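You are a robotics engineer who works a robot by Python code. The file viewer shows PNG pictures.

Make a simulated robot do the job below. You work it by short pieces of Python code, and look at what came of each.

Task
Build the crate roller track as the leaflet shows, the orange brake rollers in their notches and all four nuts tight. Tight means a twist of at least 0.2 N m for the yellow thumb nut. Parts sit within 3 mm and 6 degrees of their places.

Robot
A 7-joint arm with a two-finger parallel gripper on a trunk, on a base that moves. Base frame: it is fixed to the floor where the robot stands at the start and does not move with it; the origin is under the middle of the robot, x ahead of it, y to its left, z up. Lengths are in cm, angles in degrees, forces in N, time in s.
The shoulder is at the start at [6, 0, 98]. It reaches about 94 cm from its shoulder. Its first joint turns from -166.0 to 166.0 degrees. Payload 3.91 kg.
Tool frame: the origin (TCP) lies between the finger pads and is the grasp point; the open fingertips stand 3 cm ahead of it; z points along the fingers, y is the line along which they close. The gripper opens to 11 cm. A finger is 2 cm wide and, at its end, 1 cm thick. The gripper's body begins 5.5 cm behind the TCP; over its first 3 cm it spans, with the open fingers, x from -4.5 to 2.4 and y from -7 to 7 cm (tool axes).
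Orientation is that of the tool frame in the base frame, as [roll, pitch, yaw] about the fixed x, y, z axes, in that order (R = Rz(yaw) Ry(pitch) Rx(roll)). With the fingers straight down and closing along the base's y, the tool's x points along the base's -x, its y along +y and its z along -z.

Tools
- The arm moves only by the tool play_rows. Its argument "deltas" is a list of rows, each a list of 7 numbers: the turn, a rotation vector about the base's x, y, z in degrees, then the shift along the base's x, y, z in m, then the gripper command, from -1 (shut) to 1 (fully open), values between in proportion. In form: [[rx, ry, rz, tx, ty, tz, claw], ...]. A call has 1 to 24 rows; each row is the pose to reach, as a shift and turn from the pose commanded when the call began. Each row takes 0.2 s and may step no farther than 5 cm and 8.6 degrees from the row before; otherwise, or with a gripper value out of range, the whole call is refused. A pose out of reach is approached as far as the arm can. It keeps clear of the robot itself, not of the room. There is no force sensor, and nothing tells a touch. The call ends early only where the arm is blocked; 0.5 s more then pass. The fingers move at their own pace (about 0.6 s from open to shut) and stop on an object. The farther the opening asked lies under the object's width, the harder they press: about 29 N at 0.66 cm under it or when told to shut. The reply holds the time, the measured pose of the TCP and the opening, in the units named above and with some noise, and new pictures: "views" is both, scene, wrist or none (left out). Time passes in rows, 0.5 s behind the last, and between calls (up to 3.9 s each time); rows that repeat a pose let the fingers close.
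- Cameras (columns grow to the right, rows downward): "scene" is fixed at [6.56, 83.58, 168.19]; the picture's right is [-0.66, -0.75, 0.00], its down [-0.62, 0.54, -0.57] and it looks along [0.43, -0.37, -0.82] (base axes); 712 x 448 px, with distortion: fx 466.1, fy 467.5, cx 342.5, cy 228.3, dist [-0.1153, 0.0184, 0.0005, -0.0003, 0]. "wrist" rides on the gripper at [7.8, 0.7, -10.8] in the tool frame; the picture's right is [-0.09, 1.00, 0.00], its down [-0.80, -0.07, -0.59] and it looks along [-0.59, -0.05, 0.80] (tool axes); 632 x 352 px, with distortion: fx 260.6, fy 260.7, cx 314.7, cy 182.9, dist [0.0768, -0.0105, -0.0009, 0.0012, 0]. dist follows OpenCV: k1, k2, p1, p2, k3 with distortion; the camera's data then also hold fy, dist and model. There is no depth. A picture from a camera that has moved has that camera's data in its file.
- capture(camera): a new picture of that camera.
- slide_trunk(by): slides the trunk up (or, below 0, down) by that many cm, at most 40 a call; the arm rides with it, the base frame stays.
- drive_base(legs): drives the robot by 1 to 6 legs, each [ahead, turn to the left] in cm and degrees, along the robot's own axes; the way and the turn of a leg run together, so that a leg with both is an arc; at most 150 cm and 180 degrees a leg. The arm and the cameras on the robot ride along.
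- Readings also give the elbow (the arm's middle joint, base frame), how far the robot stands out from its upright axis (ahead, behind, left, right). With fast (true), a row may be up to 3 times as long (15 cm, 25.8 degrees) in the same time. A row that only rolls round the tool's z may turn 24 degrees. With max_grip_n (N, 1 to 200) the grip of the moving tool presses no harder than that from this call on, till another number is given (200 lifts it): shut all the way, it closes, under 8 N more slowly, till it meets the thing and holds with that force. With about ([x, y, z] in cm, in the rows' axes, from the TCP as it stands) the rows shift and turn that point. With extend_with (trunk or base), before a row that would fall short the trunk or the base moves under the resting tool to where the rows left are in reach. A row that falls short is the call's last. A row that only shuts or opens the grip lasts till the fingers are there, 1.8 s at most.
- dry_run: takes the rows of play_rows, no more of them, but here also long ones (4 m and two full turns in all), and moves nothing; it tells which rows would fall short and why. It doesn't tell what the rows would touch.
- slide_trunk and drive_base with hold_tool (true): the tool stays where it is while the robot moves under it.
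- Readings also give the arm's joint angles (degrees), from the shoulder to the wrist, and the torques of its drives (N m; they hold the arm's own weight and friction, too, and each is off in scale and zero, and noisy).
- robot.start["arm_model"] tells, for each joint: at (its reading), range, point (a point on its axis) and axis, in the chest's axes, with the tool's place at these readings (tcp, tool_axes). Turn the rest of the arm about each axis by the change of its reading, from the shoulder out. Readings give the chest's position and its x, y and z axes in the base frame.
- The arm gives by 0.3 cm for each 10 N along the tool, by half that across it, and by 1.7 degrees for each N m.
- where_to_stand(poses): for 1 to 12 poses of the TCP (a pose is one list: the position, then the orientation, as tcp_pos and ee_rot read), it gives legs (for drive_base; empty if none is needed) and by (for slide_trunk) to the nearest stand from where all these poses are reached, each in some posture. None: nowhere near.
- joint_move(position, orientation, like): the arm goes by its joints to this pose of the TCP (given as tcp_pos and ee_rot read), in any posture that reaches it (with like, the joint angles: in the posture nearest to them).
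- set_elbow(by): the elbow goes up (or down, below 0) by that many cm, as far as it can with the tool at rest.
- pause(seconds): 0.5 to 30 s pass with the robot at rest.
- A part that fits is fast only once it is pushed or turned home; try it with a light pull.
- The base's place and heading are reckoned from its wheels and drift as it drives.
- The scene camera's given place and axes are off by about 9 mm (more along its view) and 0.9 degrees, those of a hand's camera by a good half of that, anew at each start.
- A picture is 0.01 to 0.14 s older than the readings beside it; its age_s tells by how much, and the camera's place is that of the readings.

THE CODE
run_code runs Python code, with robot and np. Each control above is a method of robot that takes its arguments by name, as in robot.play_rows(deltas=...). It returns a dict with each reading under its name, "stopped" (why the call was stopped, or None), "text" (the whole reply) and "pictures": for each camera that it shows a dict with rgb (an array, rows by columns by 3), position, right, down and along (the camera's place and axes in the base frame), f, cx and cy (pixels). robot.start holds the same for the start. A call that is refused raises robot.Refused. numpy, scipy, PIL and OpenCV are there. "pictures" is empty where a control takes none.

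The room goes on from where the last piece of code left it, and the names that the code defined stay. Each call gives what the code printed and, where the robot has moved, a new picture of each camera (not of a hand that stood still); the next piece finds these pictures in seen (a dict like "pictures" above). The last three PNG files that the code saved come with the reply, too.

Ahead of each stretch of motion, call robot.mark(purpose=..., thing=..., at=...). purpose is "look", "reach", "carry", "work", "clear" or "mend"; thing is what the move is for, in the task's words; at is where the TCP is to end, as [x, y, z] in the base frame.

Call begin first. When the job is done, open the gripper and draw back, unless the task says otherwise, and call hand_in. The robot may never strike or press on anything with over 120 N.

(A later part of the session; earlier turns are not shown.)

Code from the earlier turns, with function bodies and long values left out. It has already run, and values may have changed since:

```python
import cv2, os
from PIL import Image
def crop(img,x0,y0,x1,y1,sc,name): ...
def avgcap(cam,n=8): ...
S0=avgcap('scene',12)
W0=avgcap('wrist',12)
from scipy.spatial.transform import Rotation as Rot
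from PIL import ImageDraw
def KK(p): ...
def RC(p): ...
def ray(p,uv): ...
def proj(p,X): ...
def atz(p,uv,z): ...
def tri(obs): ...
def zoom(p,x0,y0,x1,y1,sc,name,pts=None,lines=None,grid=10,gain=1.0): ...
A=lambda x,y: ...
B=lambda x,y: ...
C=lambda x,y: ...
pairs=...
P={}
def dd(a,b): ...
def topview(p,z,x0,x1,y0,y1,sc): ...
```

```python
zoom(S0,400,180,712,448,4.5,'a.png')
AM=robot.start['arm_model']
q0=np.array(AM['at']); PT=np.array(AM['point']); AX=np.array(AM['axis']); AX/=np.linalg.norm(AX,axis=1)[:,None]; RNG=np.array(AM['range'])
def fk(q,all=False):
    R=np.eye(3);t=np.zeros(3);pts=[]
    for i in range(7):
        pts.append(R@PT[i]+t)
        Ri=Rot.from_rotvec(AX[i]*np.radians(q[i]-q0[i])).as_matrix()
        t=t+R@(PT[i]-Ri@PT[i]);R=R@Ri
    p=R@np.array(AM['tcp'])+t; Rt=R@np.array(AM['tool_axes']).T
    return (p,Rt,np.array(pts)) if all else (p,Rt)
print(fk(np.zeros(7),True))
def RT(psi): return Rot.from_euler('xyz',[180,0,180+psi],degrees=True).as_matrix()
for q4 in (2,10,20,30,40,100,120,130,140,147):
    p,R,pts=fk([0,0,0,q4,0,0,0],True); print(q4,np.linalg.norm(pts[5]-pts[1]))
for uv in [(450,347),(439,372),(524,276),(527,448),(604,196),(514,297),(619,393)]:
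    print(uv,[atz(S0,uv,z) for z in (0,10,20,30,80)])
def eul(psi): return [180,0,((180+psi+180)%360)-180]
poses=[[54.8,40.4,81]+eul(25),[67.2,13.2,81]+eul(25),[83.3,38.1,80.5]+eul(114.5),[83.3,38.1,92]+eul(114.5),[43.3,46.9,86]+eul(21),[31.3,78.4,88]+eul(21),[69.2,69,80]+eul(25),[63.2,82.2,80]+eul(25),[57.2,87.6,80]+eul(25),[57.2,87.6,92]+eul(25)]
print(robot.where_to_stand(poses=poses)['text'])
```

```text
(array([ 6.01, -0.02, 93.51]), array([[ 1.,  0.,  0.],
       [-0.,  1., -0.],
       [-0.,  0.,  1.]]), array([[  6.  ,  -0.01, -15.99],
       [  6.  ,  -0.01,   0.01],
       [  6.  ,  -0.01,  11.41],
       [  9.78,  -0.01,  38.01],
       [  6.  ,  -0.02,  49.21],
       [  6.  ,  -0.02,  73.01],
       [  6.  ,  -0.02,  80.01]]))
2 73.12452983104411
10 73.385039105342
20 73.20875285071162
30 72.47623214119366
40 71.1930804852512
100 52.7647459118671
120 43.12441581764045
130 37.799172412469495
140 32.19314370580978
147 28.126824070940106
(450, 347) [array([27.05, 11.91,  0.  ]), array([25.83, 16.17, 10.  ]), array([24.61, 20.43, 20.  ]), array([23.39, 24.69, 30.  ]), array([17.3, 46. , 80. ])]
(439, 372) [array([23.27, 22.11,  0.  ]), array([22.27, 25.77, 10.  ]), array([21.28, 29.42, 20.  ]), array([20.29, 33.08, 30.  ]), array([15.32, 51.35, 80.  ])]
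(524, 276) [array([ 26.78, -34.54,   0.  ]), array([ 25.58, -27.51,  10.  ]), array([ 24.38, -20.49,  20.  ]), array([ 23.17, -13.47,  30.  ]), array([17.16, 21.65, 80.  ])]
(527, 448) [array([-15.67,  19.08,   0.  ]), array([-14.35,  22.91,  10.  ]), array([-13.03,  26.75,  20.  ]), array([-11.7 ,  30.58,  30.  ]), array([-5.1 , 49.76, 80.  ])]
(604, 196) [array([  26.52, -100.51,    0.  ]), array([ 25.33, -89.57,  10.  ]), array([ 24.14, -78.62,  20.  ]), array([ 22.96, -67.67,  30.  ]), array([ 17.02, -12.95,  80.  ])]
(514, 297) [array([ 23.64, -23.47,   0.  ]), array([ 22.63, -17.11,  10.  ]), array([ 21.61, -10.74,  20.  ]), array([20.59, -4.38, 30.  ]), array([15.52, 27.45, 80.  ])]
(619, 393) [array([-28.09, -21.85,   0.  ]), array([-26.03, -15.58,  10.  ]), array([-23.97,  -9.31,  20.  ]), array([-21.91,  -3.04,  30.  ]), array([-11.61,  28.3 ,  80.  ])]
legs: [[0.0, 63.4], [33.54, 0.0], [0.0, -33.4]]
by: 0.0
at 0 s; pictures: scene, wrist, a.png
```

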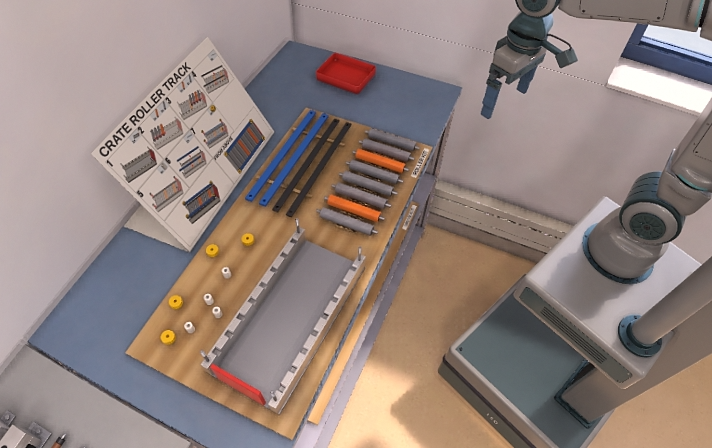

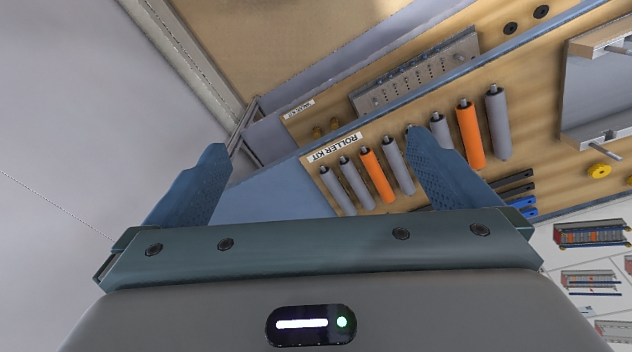

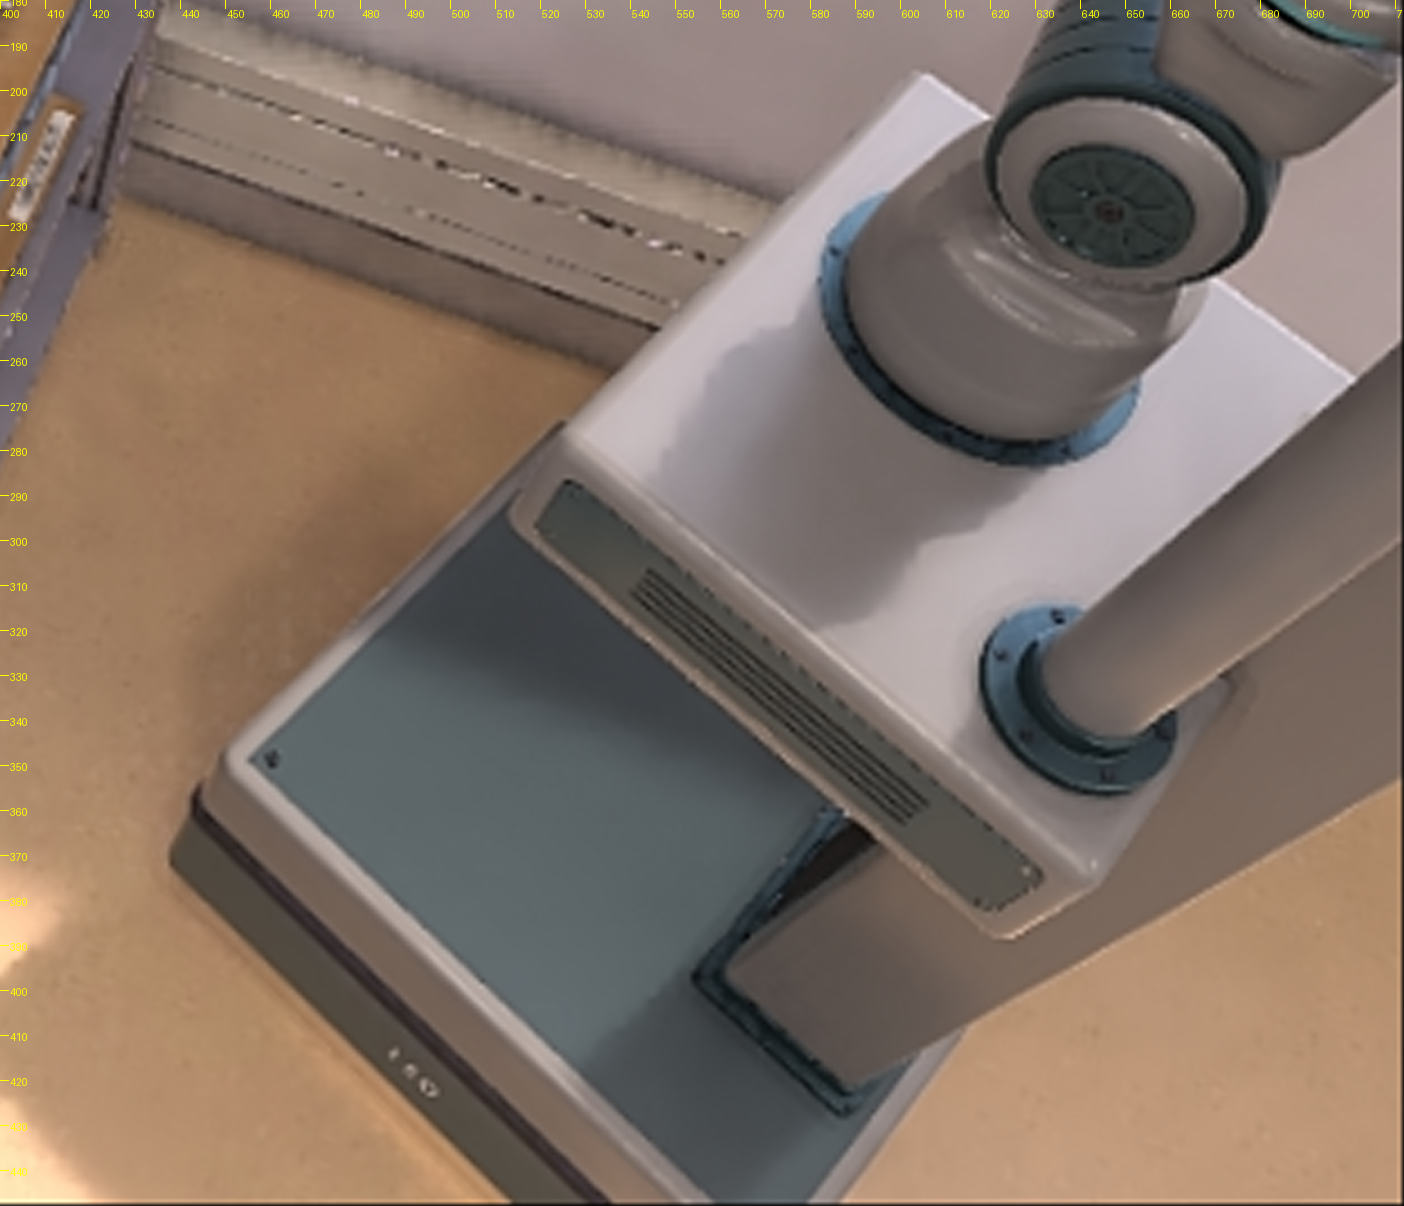

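```python
TH=np.radians(24.5); U=np.array([np.cos(TH),np.sin(TH),0]); V=np.array([-np.sin(TH),np.cos(TH),0])
def uv_(X): return np.array([X@U,X@V,X[2]])
X,e=tri([(S0,A(1286,716)),(W0,(279.2,115.5))]); print('lower board corner',X,uv_(X),e)
zl=X[2]
for px in [(421,219),(400,280),(370,355),(330,440)]: print(px,uv_(atz(S0,px,zl-0.6)))
for px in [(250,112),(340,66),(450,8)]: print('w',px,uv_(atz(W0,px,zl-0.6)))
for px in [(461,88),(400,219),(297,440)]: print('top edge',px,uv_(atz(S0,px,76)))
for px in [(428,223),(535,259)]: print('wall',px,uv_(atz(S0,px,0)))
for px in [(189.5,252),(274,131)]: print('leaflet',uv_(atz(S0,px,76)))
for k in P: print(k,uv_(P[k]))
```

```text
lower board corner [65.31 -3.78 37.72] [ 57.86 -30.52  37.72] [np.float64(0.3581311116853551), np.float64(0.3581311116853359)]
(421, 219) [ 55.13 -24.54  37.12]
(400, 280) [53.41  1.   37.12]
(370, 355) [52.62 27.72 37.12]
(330, 440) [53.16 53.8  37.12]
w (250, 112) [ 52.   -38.3   37.12]
w (340, 66) [54.04 -6.28 37.12]
w (450, 8) [56.13 24.14 37.12]
top edge (461, 88) [ 55.59 -48.68  76.  ]
top edge (400, 219) [55.53  6.64 76.  ]
top edge (297, 440) [55.04 62.18 76.  ]
wall (428, 223) [ 55.67 -51.48   0.  ]
wall (535, 259) [  7.35 -52.79   0.  ]
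leaflet [97.19 36.09 76.  ]
leaflet [98.83 -7.51 76.  ]
FO [74.17 23.77 81.95]
NO [58.85 24.69 81.95]
FR [76.3  57.35 81.95]
NR [60.95 58.33 81.95]
nut1 [85.64 28.08 78.27]
nut2 [91.55 34.14 78.27]
nut3 [91.62 48.62 78.27]
nut4 [88.34 55.97 78.27]
sp1 [85.22 37.91 79.2 ]
sp2 [85.25 45.08 79.2 ]
sp3 [81.84 46.9  79.2 ]
sp4 [85.22 52.34 79.2 ]
k1a [80.24 16.96 77.95]
k1b [ 80.22 -16.66  77.95]
k2a [83.92 16.96 77.95]
k2b [ 83.89 -16.73  77.95]
b1a [87.71 16.7  78.2 ]
b1b [ 87.56 -16.73  78.2 ]
b2a [91.63 16.84 78.2 ]
b2b [ 91.55 -16.6   78.2 ]
bc1 [ 55.9  -19.69  76.6 ]
bc2 [ 94.82 -19.69  76.6 ]
bc3 [95.08 62.71 76.6 ]
bc4 [55.86 62.58 76.6 ]
r1n [58.73 13.96 78.3 ]
r1f [74.56 14.2  78.3 ]
r8n [ 58.79 -16.01  78.3 ]
r8f [ 74.46 -15.78  78.3 ]
at 0 s; pictures: none, as the robot has not moved
```

```python
b=22.5*U+27.5*V
h=b+Rot.from_euler('z',24.5,degrees=True).apply([40,10,110])
robot.mark(purpose='reach',thing='rollers of the roller kit',at=[float(x) for x in h])
r=robot.drive_base(legs=[[0,84.6],[24.5,0],[12.6,-60]])
print(r['text']); print(uv_(np.array(r['chest position'])))
```

```text
time_s: 8.1
tcp_pos: [40.42, 59.87, 110.18]
ee_rot: [179.9, 0.0, -155.0]
opening: 11.0
joint angles: [-10.1, -4.8, 5.9, 109.9, 0.5, 74.9, 15.8]
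joint torques: [-0.14, -7.88, 0.04, -8.23, -0.15, -0.02, -0.02]
elbow: [14.23, 37.03, 136.23]
trunk travel left (down, up): [-42.5, 18.5]
robot x, y, heading: [8.61, 33.72, 25.3]
stands out: [44.8, 25.2, 28.1, 25.8]
chest position: [8.52, 33.84, 97.9]
chest axes: [[0.9056, 0.4242, 0.0001], [-0.4242, 0.9056, -0.0002], [-0.0002, 0.0001, 1.0]]
[21.79 27.26 97.9 ]
at 8 s; pictures: scene, wrist
```

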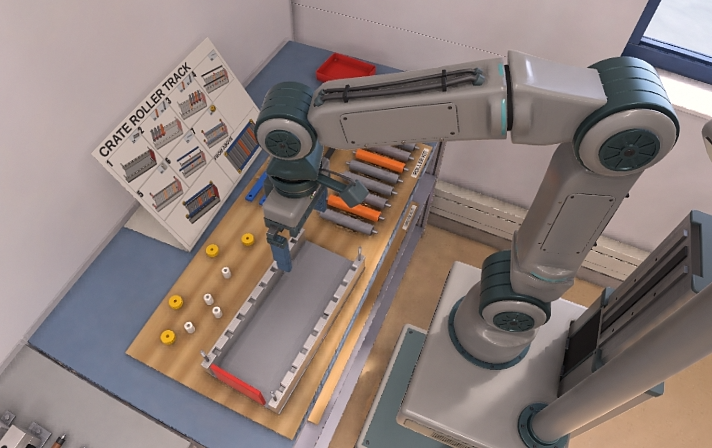

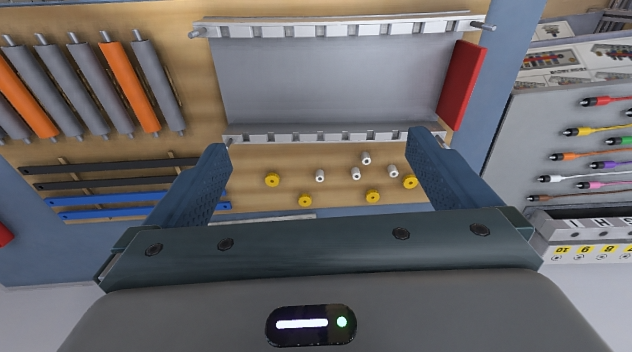

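```python
rr=[robot.capture(camera='wrist') for i in range(8)]
print(rr[0].keys())
for q in rr: 
    p=q['pictures']['wrist']; print(p['position'],np.array2string(p['right'],precision=4),np.array2string(p['along'],precision=4),p['age_s'])
print(np.abs(rr[0]['pictures']['wrist']['rgb'].astype(float)-rr[1]['pictures']['wrist']['rgb']).mean())
W1=avgcap('wrist',12); S1=avgcap('scene',8)
zoom(W1,180,0,350,160,8,'a.png'); zoom(W1,340,0,510,160,8,'b.png'); zoom(W1,0,20,240,230,6,'c.png')
```

```text
dict_keys(['stopped', 'text', 'taken', 'pictures'])
[ 33.35  57.33 120.97] [-0.343   0.9393 -0.0015] [ 0.5592  0.2029 -0.8038] 0.03
[ 33.35  57.33 120.97] [-0.343   0.9393 -0.0015] [ 0.5592  0.2029 -0.8038] 0.03
[ 33.35  57.33 120.97] [-0.343   0.9393 -0.0015] [ 0.5592  0.2029 -0.8038] 0.03
[ 33.35  57.33 120.97] [-0.343   0.9393 -0.0015] [ 0.5592  0.2029 -0.8038] 0.03
[ 33.35  57.33 120.97] [-0.343   0.9393 -0.0015] [ 0.5592  0.2029 -0.8038] 0.03
[ 33.35  57.33 120.97] [-0.343   0.9393 -0.0015] [ 0.5592  0.2029 -0.8038] 0.03
[ 33.35  57.33 120.97] [-0.343   0.9393 -0.0015] [ 0.5592  0.2029 -0.8038] 0.03
[ 33.35  57.33 120.97] [-0.343   0.9393 -0.0015] [ 0.5592  0.2029 -0.8038] 0.03
12.686463128116609
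at 8 s; pictures: a.png, b.png, c.png
```

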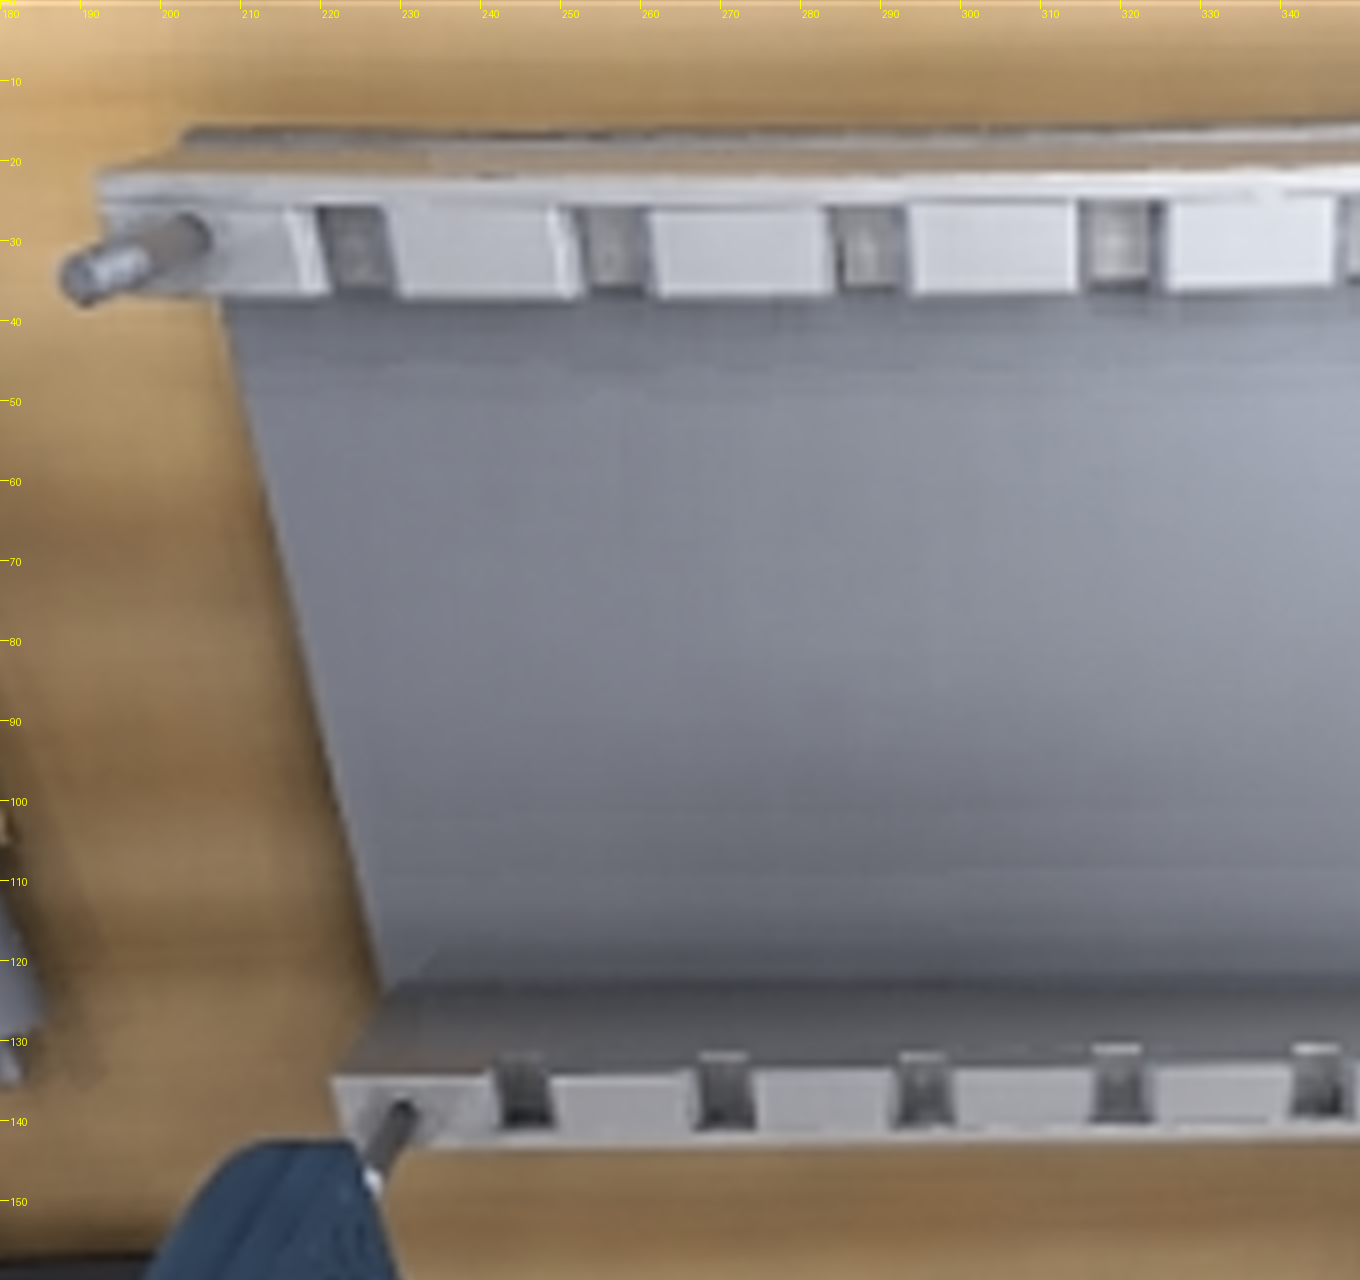

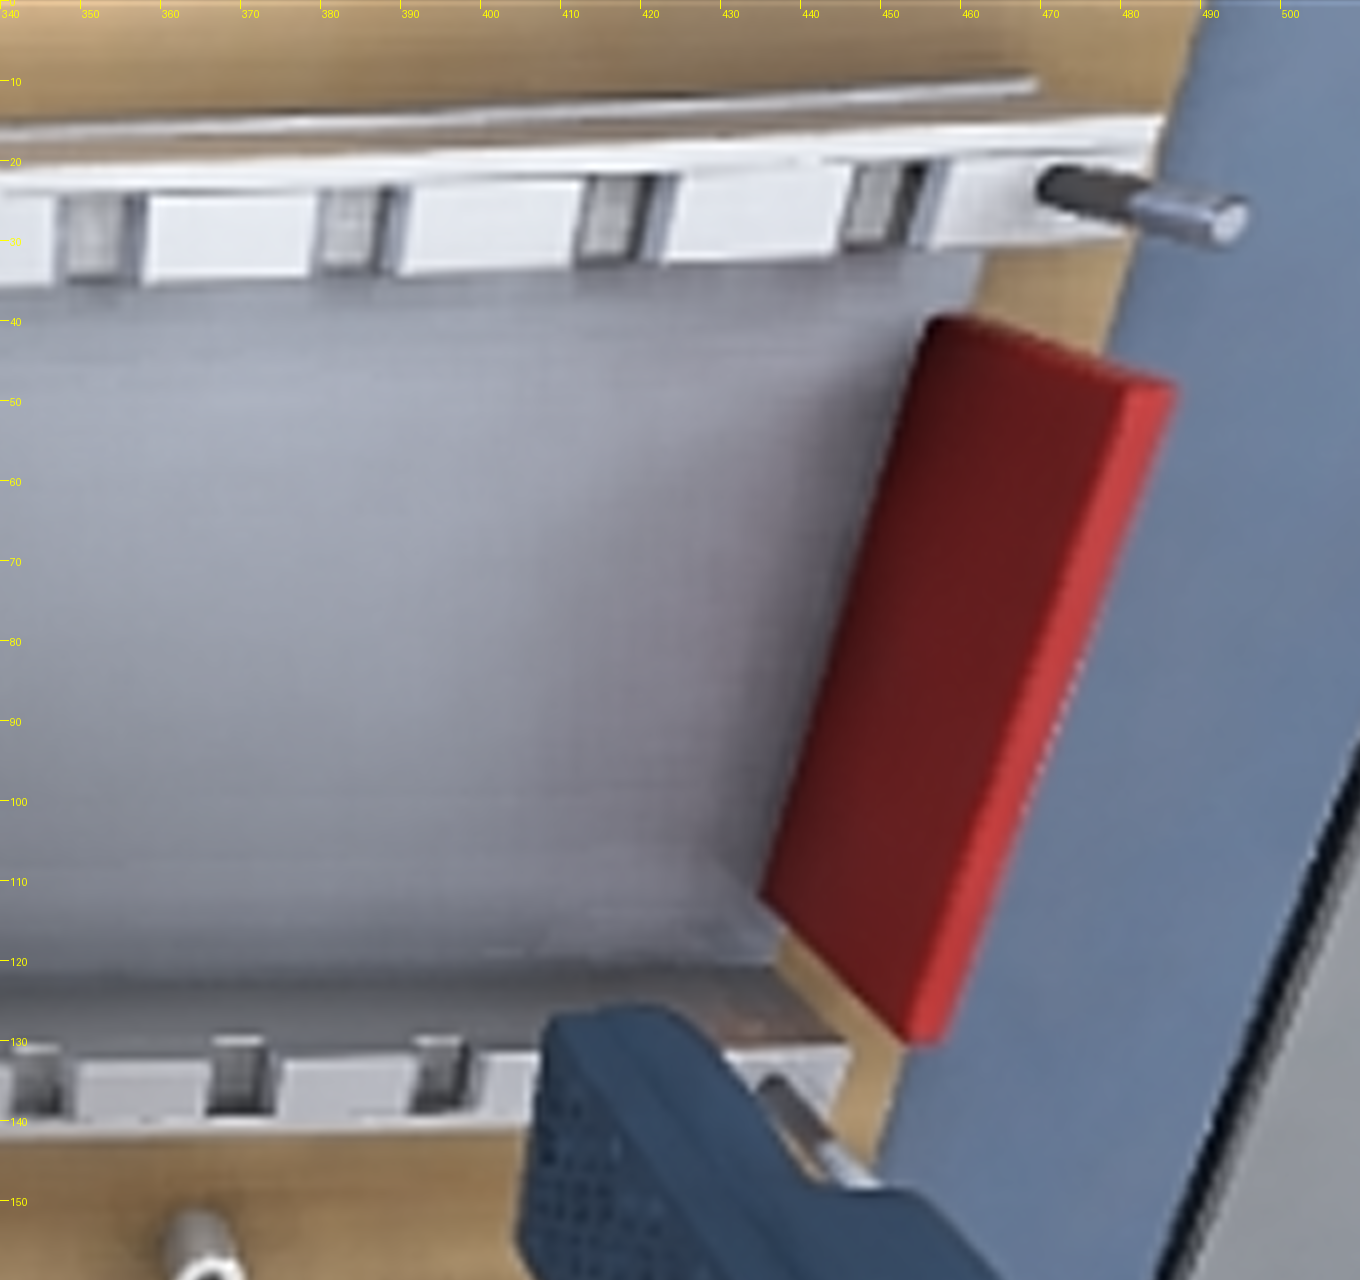

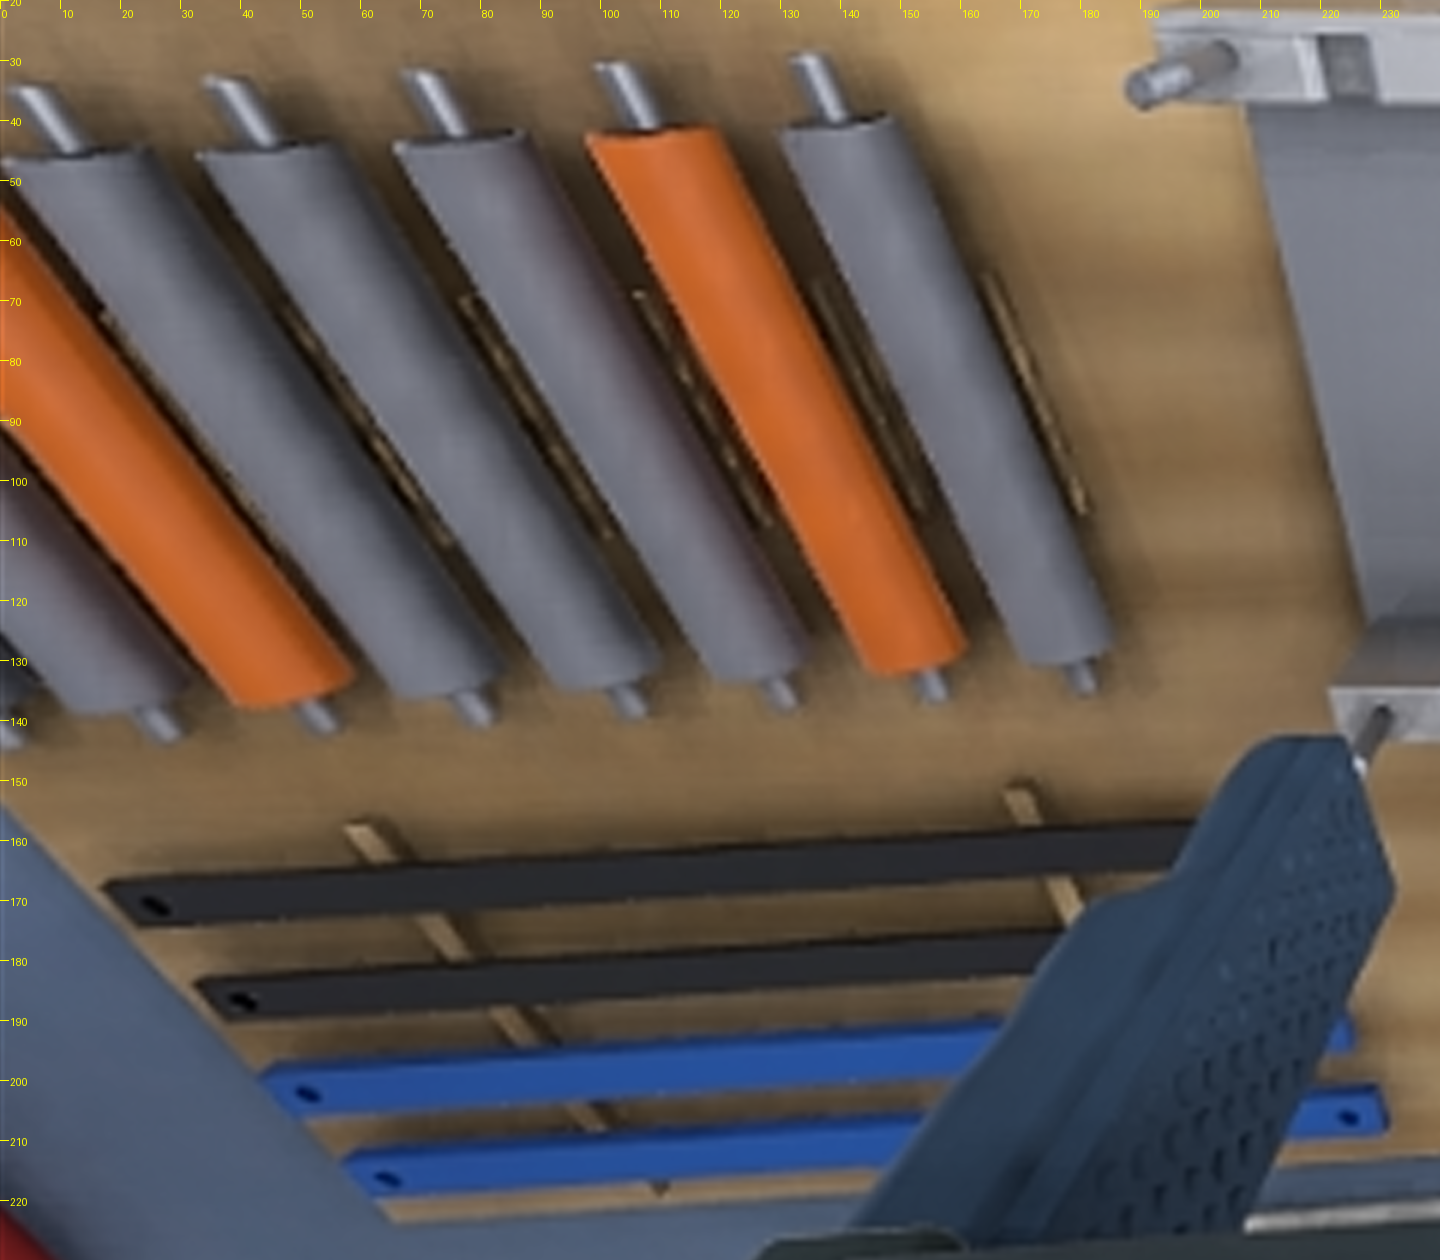

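```python
zoom(W1,140,120,260,240,11,'a.png',gain=1.8); zoom(W1,390,110,510,230,11,'b.png',gain=1.8)
zoom(S0,470,30,590,130,11,'c.png',gain=1.3)
```

```text
at 8 s; pictures: a.png, b.png, c.png
```

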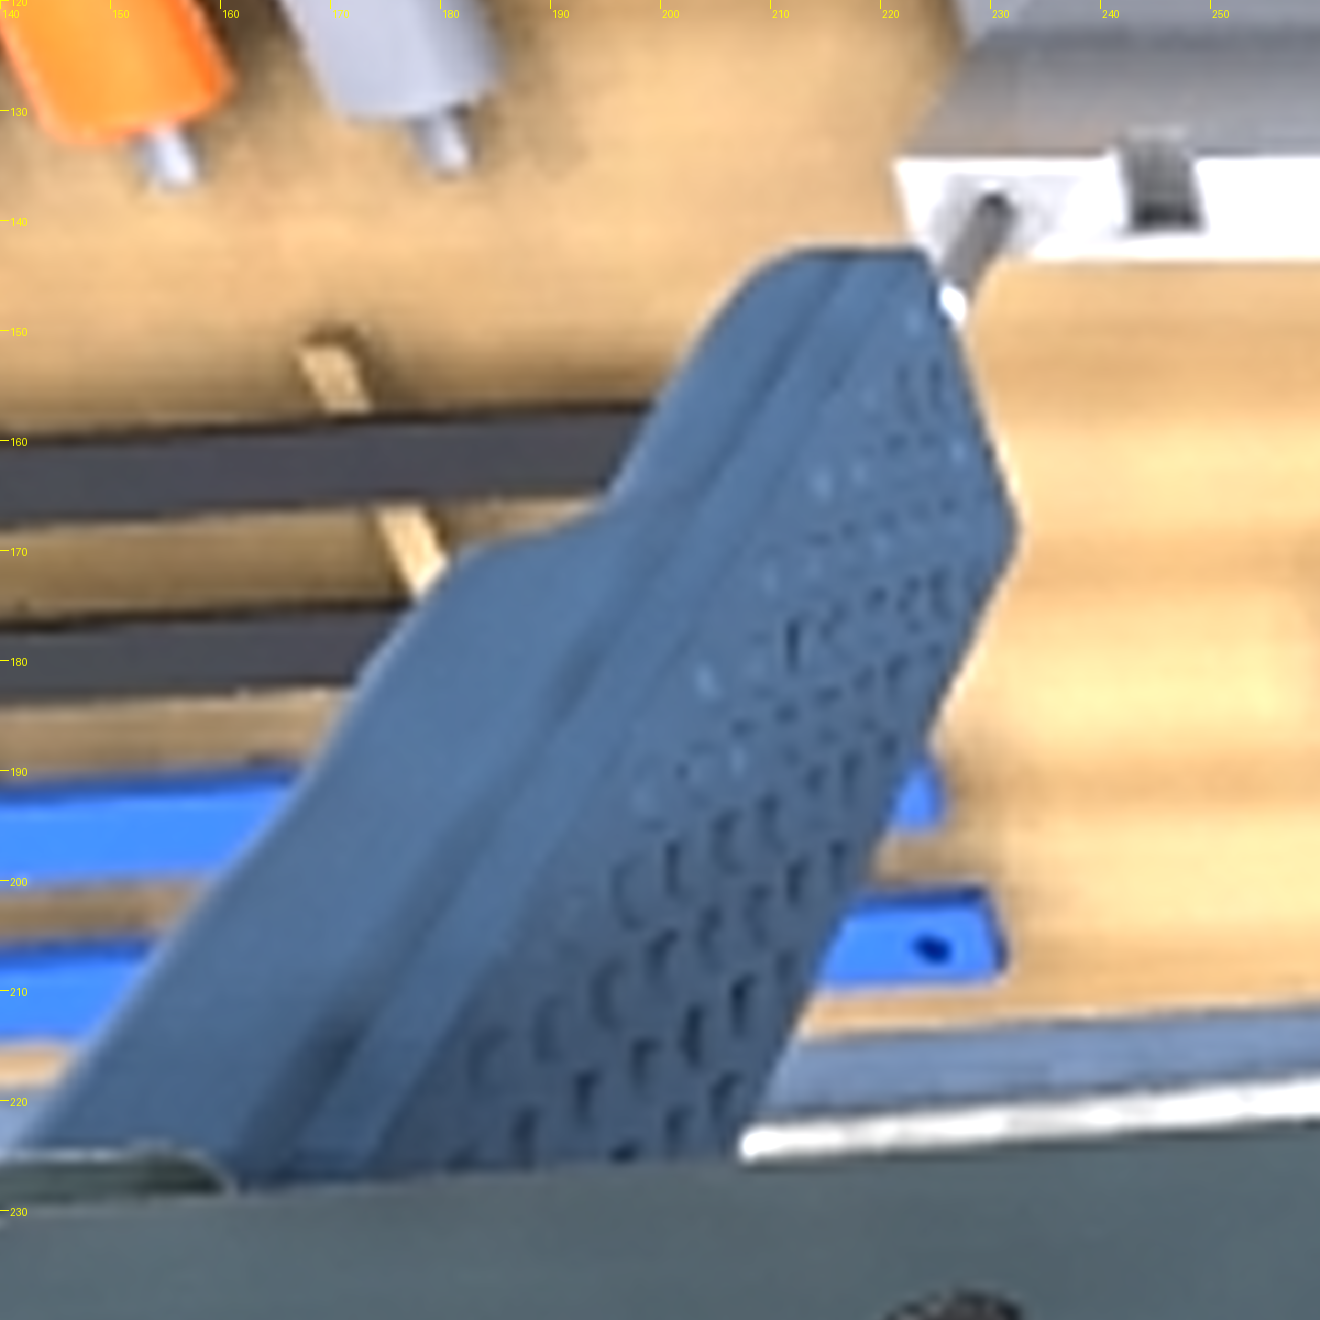

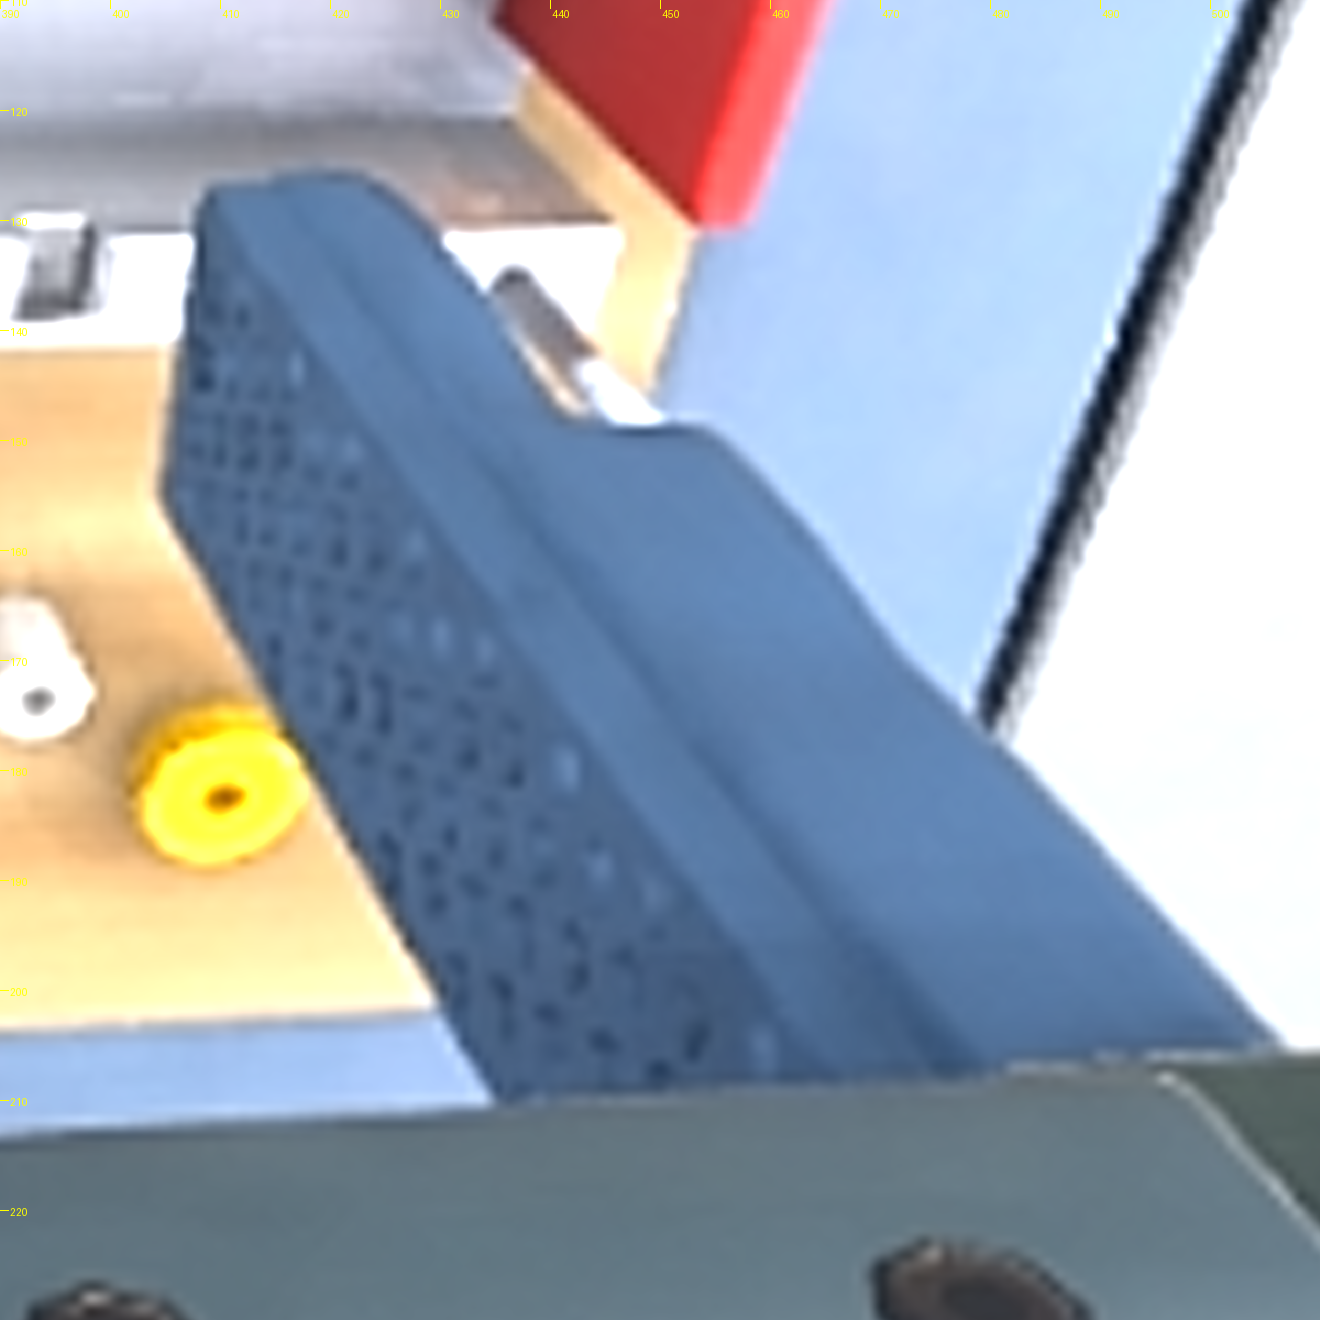

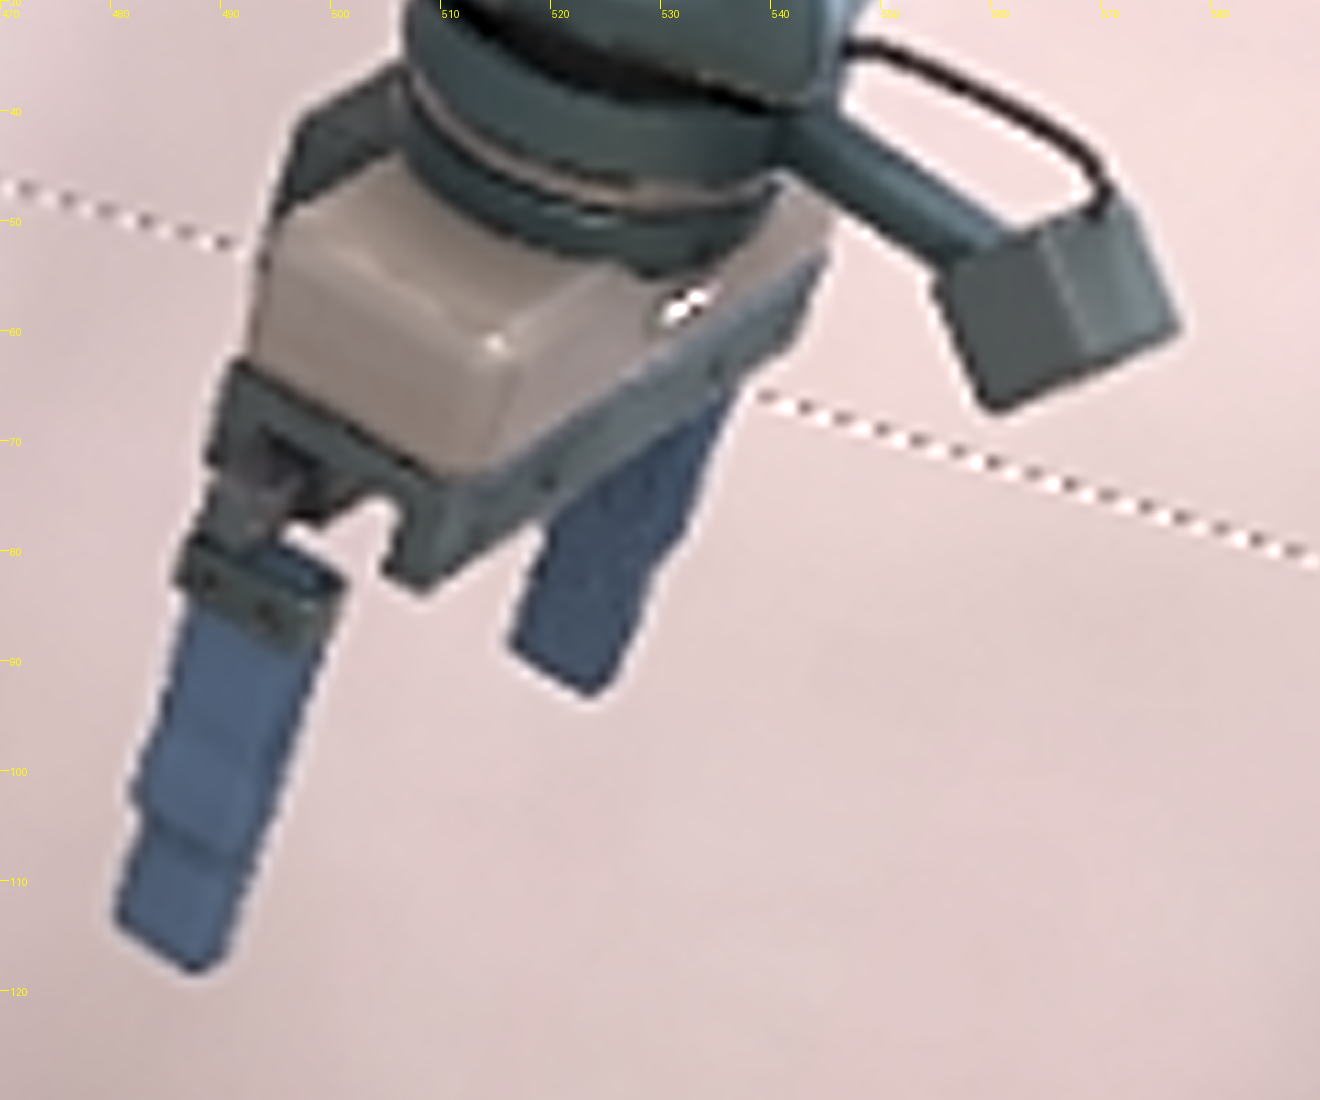

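```python
print(W0['position'],W1['position'])
Wa=lambda x,y:(180+x/8,y/8)
Wb=lambda x,y:(340+x/8,y/8)
Wc=lambda x,y:(x/6,20+y/6)
o1={'NO':Wa(186,236),'NOt':Wa(82,281),'FO':Wa(402,1115),'NR':Wb(1058,186),'NRt':Wb(1229,221),'FR':Wb(773,1089),
 'k1b':Wc(155,906),'k2b':Wc(243,1001),'b1b':Wc(308,1094),'b2b':Wc(388,1180),'b2a':Wc(1349,1117),'nut4':(390+225/11,110+797/11),'sp4':(390+38/11,110+699/11),
 'r1n':Wc(808,56),'r1f':Wc(1087,690),'r2n':Wc(611,65),'r2f':Wc(937,698),'r3n':Wc(419,72),'r3f':Wc(788,706),'r4n':Wc(222,79),'r4f':Wc(636,714),'r5n':Wc(26,90),'r5f':Wc(484,722),'r6f':Wc(328,729),'r7f':Wc(169,738)}
for k,z in [('NO',81.95),('FO',81.95),('NR',81.95),('FR',81.95),('k1b',77.95),('k2b',77.95),('b1b',78.2),('b2b',78.2),('b2a',78.2),('nut4',78.27),('sp4',79.2),('r1n',78.3),('r1f',78.3)]:
    X=atz(W1,o1[k],z); print(k,uv_(X),uv_(X)-uv_(P[k]))
zoom(W1,255,140,425,215,8,'a.png')
```

```text
[ 32.36  10.88 120.91] [ 33.35  57.33 120.97]
NO [57.74 23.81 81.95] [-1.11 -0.88  0.  ]
FO [72.97 22.87 81.95] [-1.2  -0.89  0.  ]
NR [59.89 57.39 81.95] [-1.06 -0.94  0.  ]
FR [75.05 56.4  81.95] [-1.25 -0.95  0.  ]
k1b [ 79.04 -17.85  77.95] [-1.18 -1.2   0.  ]
k2b [ 82.77 -17.85  77.95] [-1.12 -1.12  0.  ]
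b1b [ 86.54 -18.15  78.2 ] [-1.02 -1.42  0.  ]
b2b [ 90.58 -18.13  78.2 ] [-0.97 -1.54  0.  ]
b2a [90.45 15.9  78.2 ] [-1.18 -0.94  0.  ]
nut4 [86.99 55.05 78.27] [-1.35 -0.93  0.  ]
sp4 [83.86 51.18 79.2 ] [-1.36 -1.15  0.  ]
r1n [57.63 13.2  78.3 ] [-1.1  -0.75  0.  ]
r1f [73.34 13.14 78.3 ] [-1.21 -1.05  0.  ]
at 8 s; pictures: a.png
```

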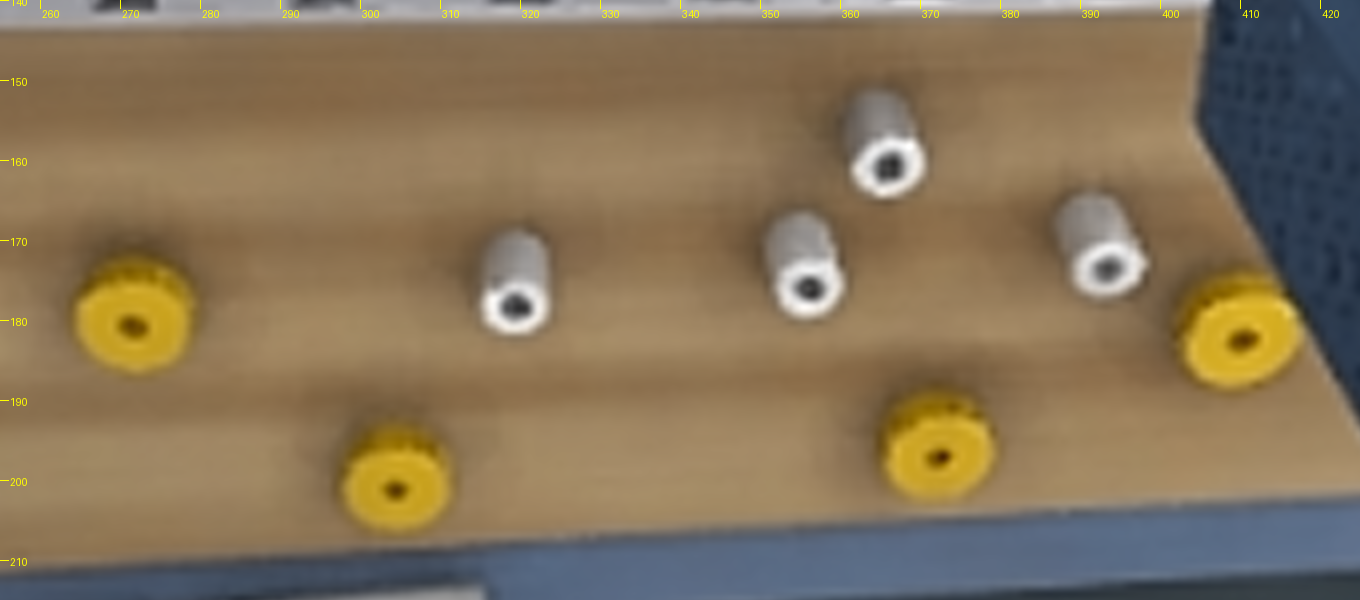

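```python
import json,time
def W(u,v,z): return u*U+v*V+np.array([0,0,z],float)
CMD={'p':np.array([40.42,59.87,110.2]),'R':RT(25.08),'g':11.0}
LOG=[]
def cl(g): return float(np.clip(g/5.5-1,-1,1))
def play(poses,views='none',**kw):
    # poses: list of (p,R,g) absolute
    out=None
    for i in range(0,len(poses),24):
        ch=poses[i:i+24]
        rows=[[float(x) for x in np.r_[np.degrees(Rot.from_matrix(R@CMD['R'].T).as_rotvec()),(p-CMD['p'])/100,cl(g)]] for p,R,g in ch]
        out=robot.play_rows(deltas=rows,**kw)
        CMD.update(p=np.array(ch[-1][0]),R=ch[-1][1],g=ch[-1][2])
        Rm=Rot.from_euler('xyz',out['ee_rot'],degrees=True).as_matrix()
        e=np.array(out['tcp_pos'])-CMD['p']; er=np.degrees(Rot.from_matrix(Rm@CMD['R'].T).as_rotvec())
        LOG.append(dict(p=CMD['p'].copy(),R=CMD['R'].copy(),g=CMD['g'],r={k:v for k,v in out.items() if k!='pictures'}))
        print('t',out['time_s'],'uvz',uv_(np.array(out['tcp_pos'])),'err',uv_(e),'rot',uv_(er),'open',out['opening'],'stop',out['stopped'])
        print('   q',out['joint angles'],'tq',out['joint torques'],'chest z',out['chest position'][2])
        if out['stopped']: print(out['text']); break
    return out
def path(wps,step=3.5,rstep=7.0,blend=2.5,ease=True,nmin=2):
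    # wps: list of (p,R,g); corners are rounded, speed eases in and out
    pts=[(CMD['p'],CMD['R'],CMD['g'])]+list(wps)
    R0=CMD['R']; rv=[np.zeros(3)]
    for a,b in zip(pts[:-1],pts[1:]): rv.append(np.degrees(Rot.from_matrix(b[1]@R0.T).as_rotvec()))
    X=np.array([np.r_[p,r,g] for (p,_,g),r in zip(pts,rv)])
    def ln(d): return max(np.linalg.norm(d[:3])/step,np.linalg.norm(d[3:6])/rstep,1e-6)
    D=[X[0]]
    for i in range(1,len(X)-1):
        la=np.linalg.norm((X[i]-X[i-1])[:3]); lb=np.linalg.norm((X[i+1]-X[i])[:3])
        a=X[i]+(X[i-1]-X[i])*min(blend/max(la,1e-6),.45); b=X[i]+(X[i+1]-X[i])*min(blend/max(lb,1e-6),.45)
        for t in np.linspace(0,1,9): D.append((1-t)**2*a+2*t*(1-t)*X[i]+t*t*b)
    D.append(X[-1]); D=np.array(D)
    s=np.r_[0,np.cumsum([ln(d) for d in np.diff(D,axis=0)])]; L=s[-1]
    n=max(nmin,int(np.ceil(L+(1.6 if ease else 0))))
    w=np.ones(n)
    if ease:
        w[0]=.45; w[-1]=.3
        if n>3: w[-2]=.7
    ss=np.cumsum(w)/w.sum()*L
    Y=np.array([np.interp(ss,s,D[:,j]) for j in range(7)]).T
    return [(y[:3],Rot.from_rotvec(np.radians(y[3:6])).as_matrix()@R0,y[6]) for y in Y]
def hold(n=1,g=None,last=None):
    p,R,g0=last if last is not None else (CMD['p'],CMD['R'],CMD['g'])
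    return [(p,R,g0 if g is None else g)]*n
def mark(pu,th,p): robot.mark(purpose=pu,thing=th,at=[round(float(x),2) for x in p])
VW={}
def snap(name,n=6,scene=False):
    p=avgcap('wrist',n); p['cmd']=(CMD['p'].copy(),CMD['R'].copy()); p['r']=LOG[-1]['r']; VW[name]=p
    if scene: VW[name+'_s']=avgcap('scene',n)
    d=CMD['R'].T@(p['position']-CMD['p']); print(name,'cam in cmd tool',d,np.degrees(Rot.from_matrix(CMD['R'].T@RC(p)@RCT.T).as_rotvec()))
    return p
RCT=RT(0).T@RC(W0)
mark('reach','grey roller',W(65.5,13.15,80.5))
r=play(path([(W(63,20,97),RT(25.1),4.5),(W(64.0,13.4,89),RT(25.1),3.3)],blend=6))
p=snap('A1',scene=True)
zoom(p,60,0,560,230,3,'a.png')
```

```text
t 11.0 uvz [64.19 13.48 88.88] err [ 0.19  0.08 -0.12] rot [ 0.1  0.1 -0. ] open 3.32 stop None
   q [10.8, 15.1, -12.2, 124.9, 4.9, 40.4, -26.4] tq [0.3, -12.37, -0.12, -6.48, -0.05, 0.11, -0.08] chest z 97.9
A1 cam in cmd tool [  7.45   0.68 -10.8 ] [-0.01  0.04 -0.01]
at 11 s; pictures: scene, wrist, a.png
```

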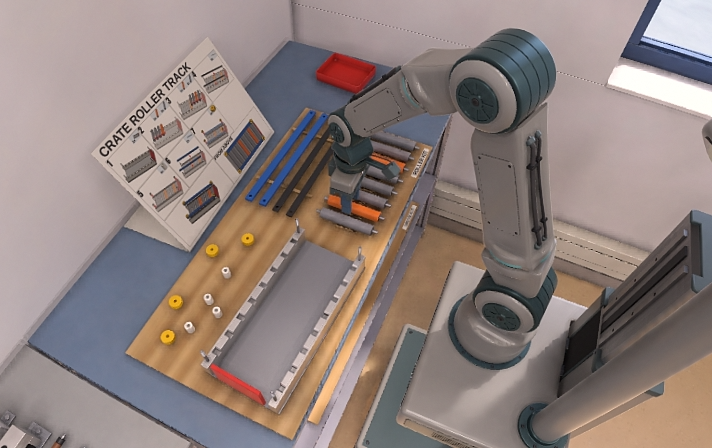

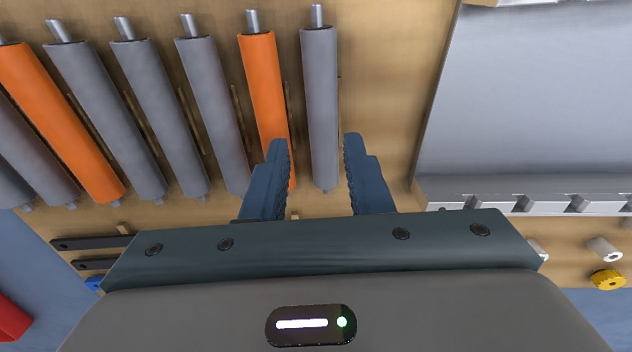

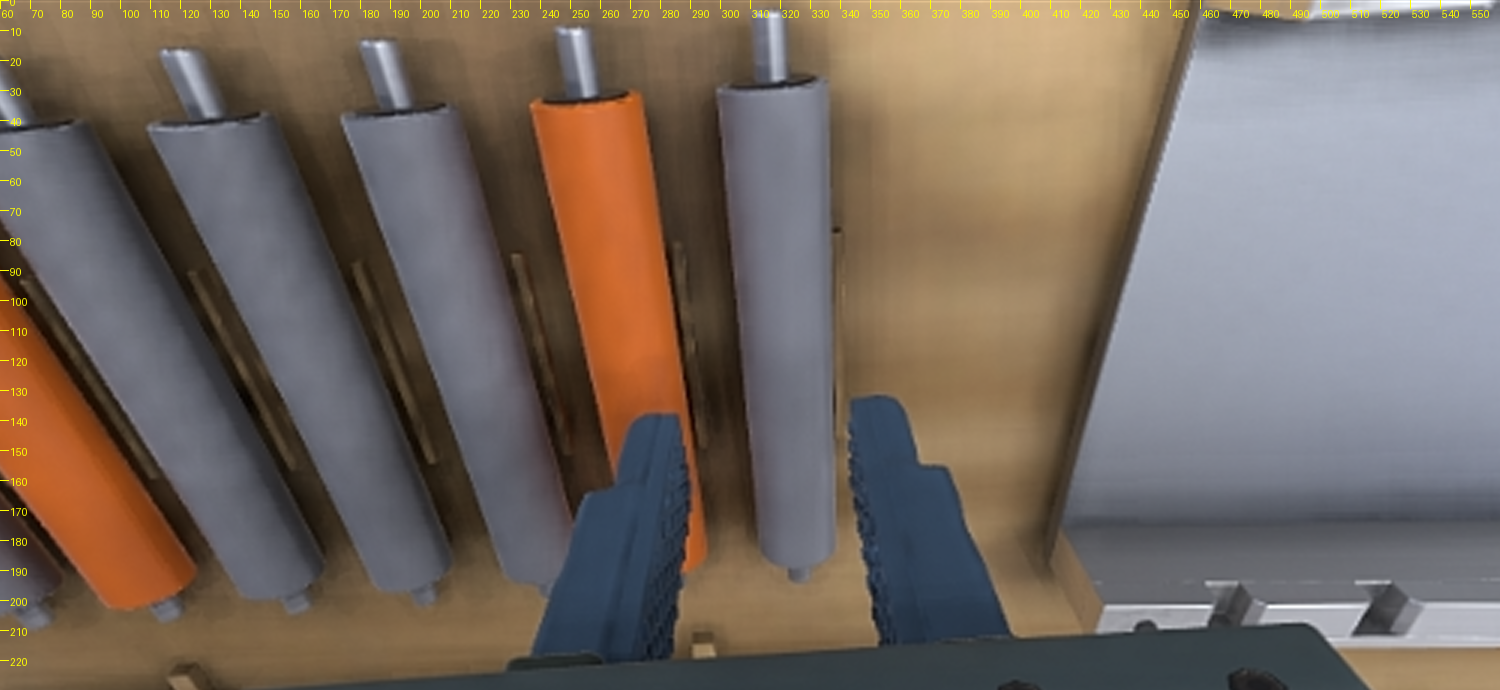

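```python
zoom(p,255,120,385,225,11,'a.png',gain=1.6)
zoom(p,400,170,632,300,6.5,'b.png',gain=1.1)
zoom(p,20,170,250,290,6.5,'c.png',gain=1.8)
```

```text
at 11 s; pictures: a.png, b.png, c.png
```

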